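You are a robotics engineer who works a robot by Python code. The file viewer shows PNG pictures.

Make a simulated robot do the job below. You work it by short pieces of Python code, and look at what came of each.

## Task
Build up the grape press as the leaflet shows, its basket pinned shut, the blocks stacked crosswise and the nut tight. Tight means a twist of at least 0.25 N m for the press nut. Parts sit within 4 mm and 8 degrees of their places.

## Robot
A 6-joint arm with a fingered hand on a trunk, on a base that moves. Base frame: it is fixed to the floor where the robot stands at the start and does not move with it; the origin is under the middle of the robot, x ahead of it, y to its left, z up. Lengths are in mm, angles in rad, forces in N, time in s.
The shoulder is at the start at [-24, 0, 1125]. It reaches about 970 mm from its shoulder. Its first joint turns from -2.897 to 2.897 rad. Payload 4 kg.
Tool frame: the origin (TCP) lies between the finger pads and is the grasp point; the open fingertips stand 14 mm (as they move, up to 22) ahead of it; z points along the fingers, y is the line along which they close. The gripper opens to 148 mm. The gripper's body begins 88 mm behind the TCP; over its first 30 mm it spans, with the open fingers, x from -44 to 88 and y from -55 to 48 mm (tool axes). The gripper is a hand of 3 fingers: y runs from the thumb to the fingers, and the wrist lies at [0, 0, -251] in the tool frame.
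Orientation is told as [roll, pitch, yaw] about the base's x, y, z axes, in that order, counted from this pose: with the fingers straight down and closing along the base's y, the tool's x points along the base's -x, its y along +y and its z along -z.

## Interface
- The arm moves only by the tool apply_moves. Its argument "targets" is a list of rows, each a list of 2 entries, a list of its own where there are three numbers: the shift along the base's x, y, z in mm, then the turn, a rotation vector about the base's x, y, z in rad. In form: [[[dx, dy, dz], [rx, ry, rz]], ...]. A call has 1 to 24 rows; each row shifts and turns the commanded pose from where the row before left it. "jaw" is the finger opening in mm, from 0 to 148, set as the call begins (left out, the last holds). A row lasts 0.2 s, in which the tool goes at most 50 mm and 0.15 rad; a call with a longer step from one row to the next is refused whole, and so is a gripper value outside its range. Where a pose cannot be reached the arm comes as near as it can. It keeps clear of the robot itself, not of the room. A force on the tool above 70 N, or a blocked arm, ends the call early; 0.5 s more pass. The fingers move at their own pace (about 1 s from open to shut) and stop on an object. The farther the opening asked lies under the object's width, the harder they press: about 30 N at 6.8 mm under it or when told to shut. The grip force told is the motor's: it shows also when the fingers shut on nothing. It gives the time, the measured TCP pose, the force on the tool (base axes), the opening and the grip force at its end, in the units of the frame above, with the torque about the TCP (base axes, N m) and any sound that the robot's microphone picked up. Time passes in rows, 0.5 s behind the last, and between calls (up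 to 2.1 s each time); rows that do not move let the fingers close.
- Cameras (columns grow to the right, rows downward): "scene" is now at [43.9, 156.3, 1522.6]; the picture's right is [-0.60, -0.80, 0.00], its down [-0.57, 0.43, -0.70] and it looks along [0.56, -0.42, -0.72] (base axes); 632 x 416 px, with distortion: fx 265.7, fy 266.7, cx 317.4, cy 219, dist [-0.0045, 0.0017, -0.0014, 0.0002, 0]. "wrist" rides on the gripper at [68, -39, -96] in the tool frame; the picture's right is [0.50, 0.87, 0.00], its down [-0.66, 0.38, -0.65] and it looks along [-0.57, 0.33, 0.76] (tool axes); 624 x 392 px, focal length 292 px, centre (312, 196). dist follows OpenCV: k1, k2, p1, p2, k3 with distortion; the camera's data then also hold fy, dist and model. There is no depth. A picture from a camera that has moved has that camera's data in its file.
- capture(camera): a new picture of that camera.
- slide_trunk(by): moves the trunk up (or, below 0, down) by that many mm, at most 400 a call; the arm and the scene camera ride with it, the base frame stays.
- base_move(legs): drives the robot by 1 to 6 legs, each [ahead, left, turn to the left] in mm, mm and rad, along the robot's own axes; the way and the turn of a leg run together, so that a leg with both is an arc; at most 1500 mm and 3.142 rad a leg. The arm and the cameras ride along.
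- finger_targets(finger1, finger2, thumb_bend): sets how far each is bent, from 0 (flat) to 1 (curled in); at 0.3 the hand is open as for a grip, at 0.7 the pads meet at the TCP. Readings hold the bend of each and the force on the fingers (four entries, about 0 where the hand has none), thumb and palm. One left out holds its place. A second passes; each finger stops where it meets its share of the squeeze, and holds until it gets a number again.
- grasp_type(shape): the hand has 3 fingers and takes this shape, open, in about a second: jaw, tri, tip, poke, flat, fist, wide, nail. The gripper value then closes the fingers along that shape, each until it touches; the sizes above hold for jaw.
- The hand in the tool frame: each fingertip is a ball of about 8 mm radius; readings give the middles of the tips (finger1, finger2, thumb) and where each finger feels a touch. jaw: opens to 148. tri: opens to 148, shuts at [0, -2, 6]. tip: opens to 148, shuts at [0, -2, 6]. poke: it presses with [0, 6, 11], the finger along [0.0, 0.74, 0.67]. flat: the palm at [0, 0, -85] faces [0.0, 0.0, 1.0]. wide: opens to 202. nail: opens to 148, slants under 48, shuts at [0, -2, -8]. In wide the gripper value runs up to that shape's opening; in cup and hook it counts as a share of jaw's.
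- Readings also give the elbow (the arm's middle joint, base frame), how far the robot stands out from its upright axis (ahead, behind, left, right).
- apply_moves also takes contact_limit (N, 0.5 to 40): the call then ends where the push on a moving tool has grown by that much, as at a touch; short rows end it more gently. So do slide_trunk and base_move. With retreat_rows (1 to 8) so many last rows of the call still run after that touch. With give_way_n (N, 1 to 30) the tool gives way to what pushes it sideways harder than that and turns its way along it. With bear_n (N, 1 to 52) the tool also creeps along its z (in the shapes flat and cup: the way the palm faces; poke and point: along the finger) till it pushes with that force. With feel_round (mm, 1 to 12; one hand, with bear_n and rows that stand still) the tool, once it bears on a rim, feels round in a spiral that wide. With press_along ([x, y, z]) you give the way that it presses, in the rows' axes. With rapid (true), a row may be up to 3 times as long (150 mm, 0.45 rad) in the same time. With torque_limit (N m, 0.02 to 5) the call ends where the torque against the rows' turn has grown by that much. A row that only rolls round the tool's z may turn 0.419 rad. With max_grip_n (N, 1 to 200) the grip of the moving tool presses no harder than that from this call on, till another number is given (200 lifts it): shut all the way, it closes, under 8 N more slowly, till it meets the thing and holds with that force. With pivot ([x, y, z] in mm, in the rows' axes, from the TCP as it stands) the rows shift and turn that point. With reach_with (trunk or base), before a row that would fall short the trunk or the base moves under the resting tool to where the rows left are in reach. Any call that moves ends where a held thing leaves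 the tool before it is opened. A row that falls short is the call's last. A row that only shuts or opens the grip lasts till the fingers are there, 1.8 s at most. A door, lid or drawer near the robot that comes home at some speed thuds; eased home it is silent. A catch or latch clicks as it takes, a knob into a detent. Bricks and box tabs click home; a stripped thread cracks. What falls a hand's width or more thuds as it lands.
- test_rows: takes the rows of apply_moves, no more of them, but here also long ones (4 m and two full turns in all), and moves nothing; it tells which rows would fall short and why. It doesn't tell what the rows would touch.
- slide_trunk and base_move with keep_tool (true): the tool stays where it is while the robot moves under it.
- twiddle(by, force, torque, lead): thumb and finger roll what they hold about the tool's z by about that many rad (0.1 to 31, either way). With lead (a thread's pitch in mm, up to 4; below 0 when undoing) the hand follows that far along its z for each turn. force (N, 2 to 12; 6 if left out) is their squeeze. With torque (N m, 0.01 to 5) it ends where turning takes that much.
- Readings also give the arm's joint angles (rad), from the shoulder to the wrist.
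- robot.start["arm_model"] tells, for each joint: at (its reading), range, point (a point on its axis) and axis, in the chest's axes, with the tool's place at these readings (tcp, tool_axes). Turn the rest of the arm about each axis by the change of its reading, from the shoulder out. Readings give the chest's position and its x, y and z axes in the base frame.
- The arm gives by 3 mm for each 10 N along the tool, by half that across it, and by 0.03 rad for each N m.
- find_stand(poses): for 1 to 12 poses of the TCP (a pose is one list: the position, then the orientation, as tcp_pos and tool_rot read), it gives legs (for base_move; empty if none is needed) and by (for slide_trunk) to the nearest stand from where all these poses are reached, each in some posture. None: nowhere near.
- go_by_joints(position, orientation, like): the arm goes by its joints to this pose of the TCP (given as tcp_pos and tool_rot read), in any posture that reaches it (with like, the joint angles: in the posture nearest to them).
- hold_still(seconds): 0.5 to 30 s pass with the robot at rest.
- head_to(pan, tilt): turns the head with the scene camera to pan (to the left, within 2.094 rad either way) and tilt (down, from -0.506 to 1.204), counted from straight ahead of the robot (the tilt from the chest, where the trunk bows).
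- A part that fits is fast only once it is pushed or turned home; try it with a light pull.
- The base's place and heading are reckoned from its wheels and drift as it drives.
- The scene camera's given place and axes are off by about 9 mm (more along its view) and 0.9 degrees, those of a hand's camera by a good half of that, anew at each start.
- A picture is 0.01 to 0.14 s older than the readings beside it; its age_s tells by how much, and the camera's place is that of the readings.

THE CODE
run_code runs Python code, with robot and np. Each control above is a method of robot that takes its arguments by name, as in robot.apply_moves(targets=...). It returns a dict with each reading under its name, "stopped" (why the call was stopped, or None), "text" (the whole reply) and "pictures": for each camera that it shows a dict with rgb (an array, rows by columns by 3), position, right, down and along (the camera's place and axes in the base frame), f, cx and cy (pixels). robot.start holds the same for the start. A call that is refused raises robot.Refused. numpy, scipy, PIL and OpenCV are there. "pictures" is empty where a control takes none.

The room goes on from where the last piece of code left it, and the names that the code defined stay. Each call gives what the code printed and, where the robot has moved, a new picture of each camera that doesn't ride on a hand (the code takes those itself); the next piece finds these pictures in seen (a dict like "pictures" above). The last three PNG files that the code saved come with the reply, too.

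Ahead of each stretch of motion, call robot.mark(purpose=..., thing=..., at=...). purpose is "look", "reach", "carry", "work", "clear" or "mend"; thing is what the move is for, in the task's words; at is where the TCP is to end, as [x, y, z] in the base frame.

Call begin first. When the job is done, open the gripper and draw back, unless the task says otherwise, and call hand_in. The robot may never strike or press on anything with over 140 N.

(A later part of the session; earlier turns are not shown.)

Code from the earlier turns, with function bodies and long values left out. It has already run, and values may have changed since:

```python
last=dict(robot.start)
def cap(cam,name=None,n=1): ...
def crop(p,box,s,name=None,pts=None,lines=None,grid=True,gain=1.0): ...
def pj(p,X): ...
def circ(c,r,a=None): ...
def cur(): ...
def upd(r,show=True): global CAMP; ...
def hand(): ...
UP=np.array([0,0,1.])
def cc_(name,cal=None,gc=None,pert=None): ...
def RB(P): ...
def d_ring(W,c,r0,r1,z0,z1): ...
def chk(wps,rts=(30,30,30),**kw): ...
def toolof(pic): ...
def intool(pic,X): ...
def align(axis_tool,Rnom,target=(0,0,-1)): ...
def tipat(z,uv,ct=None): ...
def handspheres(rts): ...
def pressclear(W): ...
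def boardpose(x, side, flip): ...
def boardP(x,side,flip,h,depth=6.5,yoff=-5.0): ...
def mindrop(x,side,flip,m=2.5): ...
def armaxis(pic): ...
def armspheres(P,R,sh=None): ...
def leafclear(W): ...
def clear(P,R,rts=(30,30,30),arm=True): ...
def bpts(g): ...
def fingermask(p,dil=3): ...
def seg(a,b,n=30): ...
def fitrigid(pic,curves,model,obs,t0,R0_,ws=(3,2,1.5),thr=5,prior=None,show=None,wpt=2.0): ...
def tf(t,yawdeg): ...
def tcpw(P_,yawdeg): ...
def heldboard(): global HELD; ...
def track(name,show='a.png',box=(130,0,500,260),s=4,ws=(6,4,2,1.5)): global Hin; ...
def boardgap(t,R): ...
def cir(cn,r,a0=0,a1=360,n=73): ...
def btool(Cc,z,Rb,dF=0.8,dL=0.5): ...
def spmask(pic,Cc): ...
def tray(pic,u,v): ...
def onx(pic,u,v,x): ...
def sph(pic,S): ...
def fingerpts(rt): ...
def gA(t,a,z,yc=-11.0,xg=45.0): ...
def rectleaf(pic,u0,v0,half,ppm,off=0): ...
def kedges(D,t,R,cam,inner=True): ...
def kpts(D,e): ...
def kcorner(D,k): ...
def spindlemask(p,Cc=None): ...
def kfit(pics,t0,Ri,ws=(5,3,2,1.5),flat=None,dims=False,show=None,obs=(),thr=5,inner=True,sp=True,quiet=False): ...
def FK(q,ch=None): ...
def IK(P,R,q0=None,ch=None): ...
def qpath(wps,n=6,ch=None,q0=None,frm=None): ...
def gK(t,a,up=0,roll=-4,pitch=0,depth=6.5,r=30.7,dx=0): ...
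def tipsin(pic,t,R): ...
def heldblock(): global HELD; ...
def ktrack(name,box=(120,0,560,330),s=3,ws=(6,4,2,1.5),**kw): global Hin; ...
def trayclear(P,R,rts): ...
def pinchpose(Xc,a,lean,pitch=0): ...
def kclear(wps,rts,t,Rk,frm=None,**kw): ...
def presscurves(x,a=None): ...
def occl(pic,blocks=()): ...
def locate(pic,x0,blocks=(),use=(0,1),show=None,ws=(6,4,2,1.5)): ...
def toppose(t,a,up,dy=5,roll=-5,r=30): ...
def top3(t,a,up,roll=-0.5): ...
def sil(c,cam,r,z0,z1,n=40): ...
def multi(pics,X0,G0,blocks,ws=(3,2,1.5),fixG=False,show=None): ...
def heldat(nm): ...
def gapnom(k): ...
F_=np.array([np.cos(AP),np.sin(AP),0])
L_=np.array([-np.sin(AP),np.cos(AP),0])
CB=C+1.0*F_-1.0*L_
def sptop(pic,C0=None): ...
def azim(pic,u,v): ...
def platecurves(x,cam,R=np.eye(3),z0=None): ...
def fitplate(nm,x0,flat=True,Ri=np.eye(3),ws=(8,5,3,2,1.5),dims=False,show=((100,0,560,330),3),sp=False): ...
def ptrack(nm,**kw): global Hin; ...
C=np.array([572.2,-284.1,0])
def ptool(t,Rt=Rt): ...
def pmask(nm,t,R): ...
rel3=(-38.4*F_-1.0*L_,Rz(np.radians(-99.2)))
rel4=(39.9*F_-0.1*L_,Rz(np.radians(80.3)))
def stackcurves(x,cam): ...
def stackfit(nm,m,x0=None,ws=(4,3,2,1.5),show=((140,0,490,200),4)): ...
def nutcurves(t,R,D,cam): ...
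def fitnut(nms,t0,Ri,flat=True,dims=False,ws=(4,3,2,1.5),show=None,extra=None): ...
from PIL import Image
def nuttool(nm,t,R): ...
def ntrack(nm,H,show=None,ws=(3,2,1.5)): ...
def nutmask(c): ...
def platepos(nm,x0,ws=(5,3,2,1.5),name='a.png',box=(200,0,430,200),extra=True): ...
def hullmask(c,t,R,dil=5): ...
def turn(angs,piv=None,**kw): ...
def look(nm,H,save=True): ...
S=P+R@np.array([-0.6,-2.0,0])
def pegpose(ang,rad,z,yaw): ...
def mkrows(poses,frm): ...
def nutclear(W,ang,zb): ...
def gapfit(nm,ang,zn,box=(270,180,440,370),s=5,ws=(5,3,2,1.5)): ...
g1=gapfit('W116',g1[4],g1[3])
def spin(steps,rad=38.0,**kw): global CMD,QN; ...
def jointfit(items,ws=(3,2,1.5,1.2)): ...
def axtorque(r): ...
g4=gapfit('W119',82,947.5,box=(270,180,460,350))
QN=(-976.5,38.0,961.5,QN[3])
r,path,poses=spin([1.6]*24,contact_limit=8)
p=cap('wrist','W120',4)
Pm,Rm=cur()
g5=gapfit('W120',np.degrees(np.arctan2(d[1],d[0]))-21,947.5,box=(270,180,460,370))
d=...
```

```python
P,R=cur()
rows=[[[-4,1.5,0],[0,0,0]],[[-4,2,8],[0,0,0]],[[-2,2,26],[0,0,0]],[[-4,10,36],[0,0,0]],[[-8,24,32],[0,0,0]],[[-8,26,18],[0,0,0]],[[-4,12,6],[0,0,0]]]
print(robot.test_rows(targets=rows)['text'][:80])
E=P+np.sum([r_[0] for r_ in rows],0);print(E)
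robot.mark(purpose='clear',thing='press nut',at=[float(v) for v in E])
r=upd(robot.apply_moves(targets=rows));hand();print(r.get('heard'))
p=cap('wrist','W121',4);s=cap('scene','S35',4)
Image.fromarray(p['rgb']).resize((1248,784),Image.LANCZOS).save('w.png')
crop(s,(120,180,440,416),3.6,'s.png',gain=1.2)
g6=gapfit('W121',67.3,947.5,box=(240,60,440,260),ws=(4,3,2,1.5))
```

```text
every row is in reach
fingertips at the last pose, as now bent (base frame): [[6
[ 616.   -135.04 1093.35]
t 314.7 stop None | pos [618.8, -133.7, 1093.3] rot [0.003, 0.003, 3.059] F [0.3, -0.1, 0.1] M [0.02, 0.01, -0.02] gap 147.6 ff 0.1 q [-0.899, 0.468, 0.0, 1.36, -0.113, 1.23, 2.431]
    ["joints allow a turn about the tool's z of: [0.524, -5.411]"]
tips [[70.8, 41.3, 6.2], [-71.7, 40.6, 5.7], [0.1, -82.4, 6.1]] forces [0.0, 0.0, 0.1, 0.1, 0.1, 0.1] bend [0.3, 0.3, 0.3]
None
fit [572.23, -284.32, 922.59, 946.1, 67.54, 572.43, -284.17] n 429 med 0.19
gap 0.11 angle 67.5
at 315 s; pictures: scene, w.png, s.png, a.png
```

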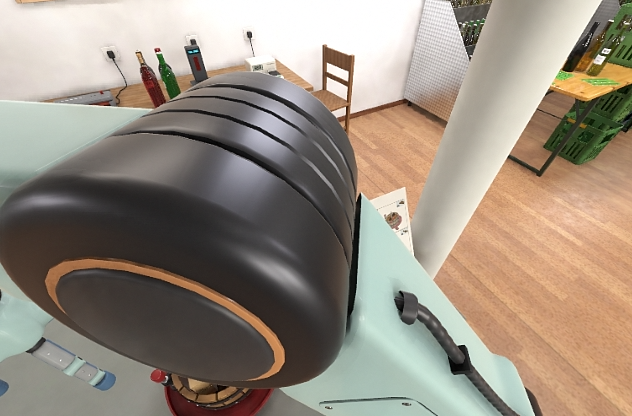

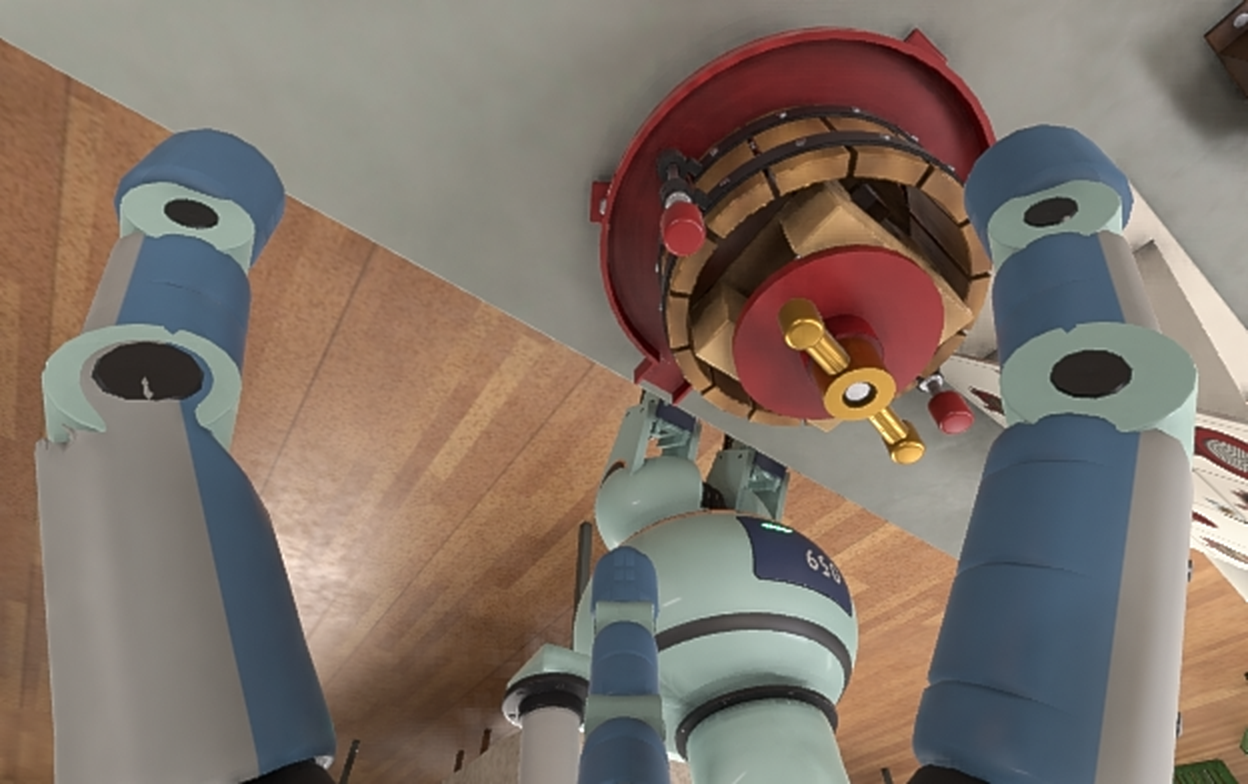

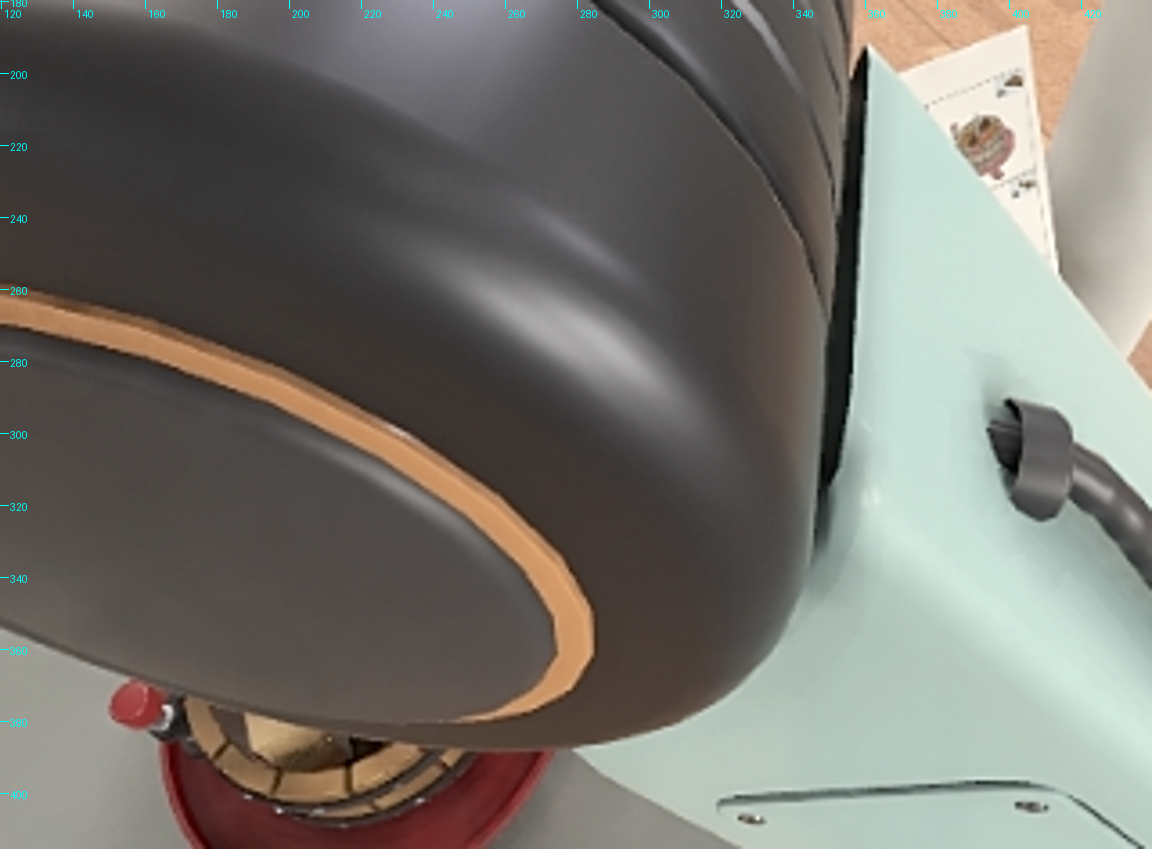

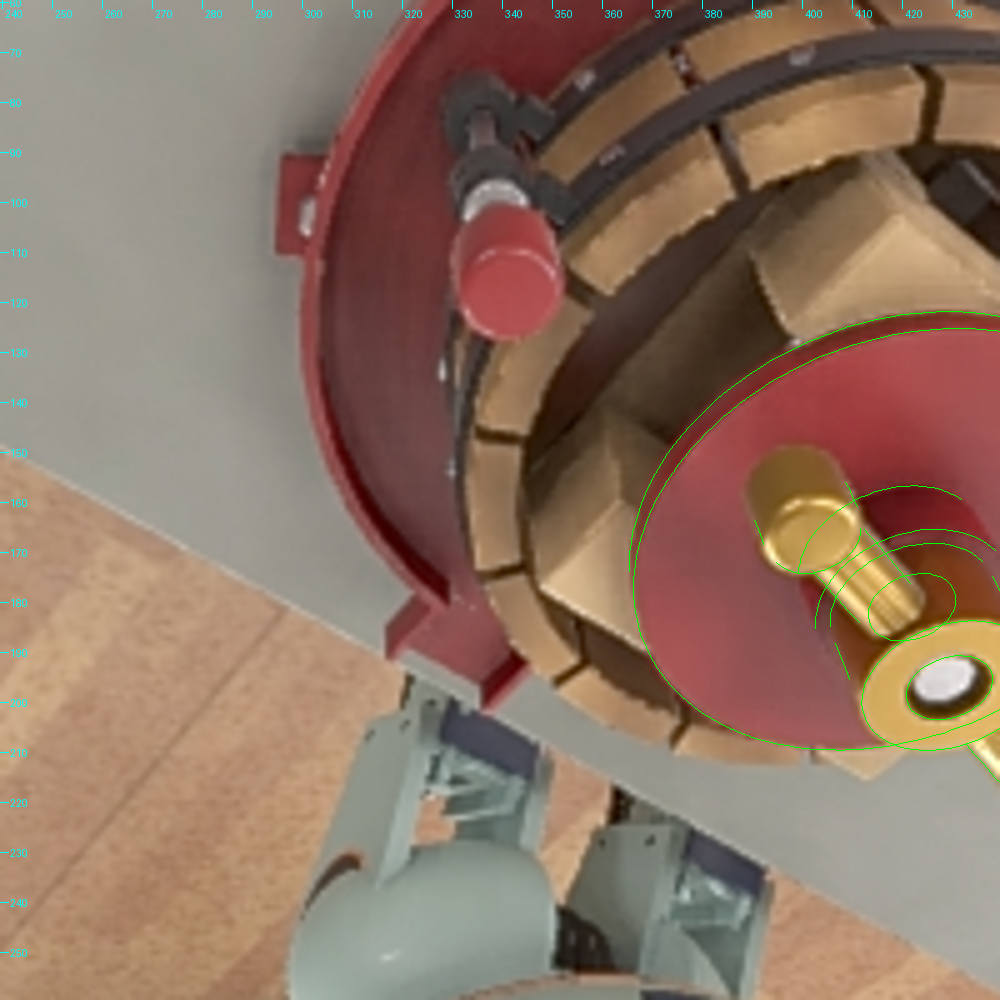

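```python
crop(cc_('W121'),(285,5,510,245),4.5,'a.png',gain=1.3)
c=cc_('W115');M=Image.new('RGB',(1200,600))
M.paste(crop(c,(95,60,195,160),6,gain=1.5),(0,0));M.paste(crop(c,(430,60,530,160),6,gain=1.5),(600,0));M.save('b.png')
c=cc_('W121');c0=np.array([g6[5]-0.39,g6[6]+0.1,g6[2]-923.0])
for rl,n in((rel3,'back'),(rel4,'front')):
    t,Rb=kfit('W121',c0+rl[0]+879.3*UP,rl[1],ws=(2,1.5),flat=879.3+c0[2],sp=False,quiet=True);d=t-c0
    print(n,round(d@F_,1),round(d@L_,1),round((np.degrees(np.arctan2(Rb[1,0],Rb[0,0]))+9.7)%180-90,1))
```

```text
back -38.1 0.5 0.5
front 39.9 1.2 -0.5
at 315 s; pictures: a.png, b.png
```

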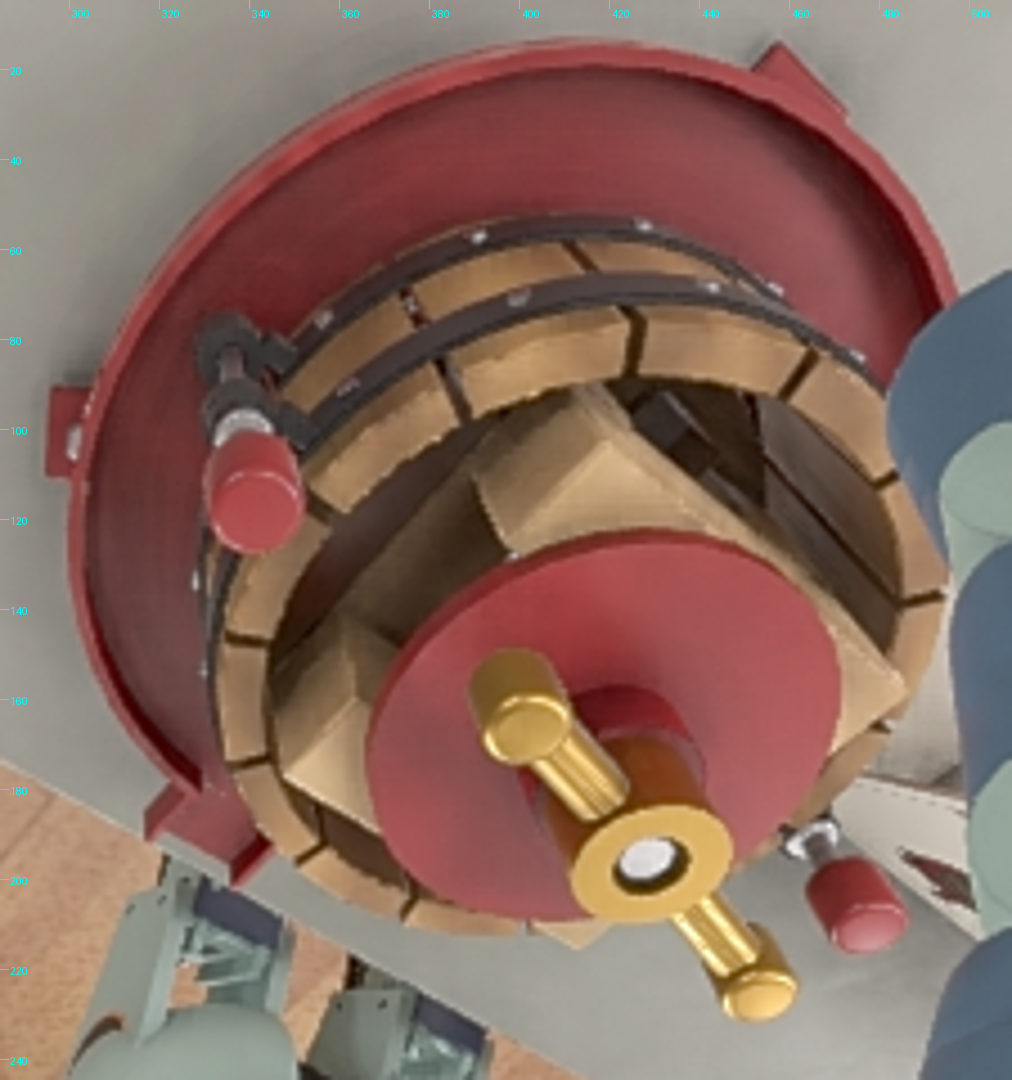

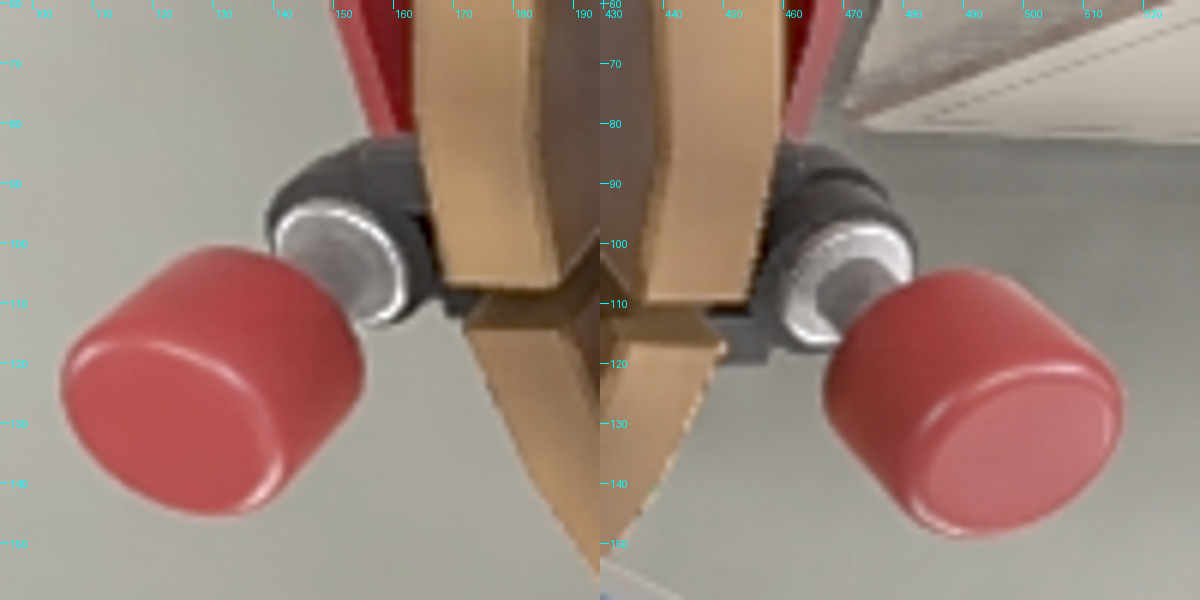

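Request:
hand_in()

```text
Handed in.
```

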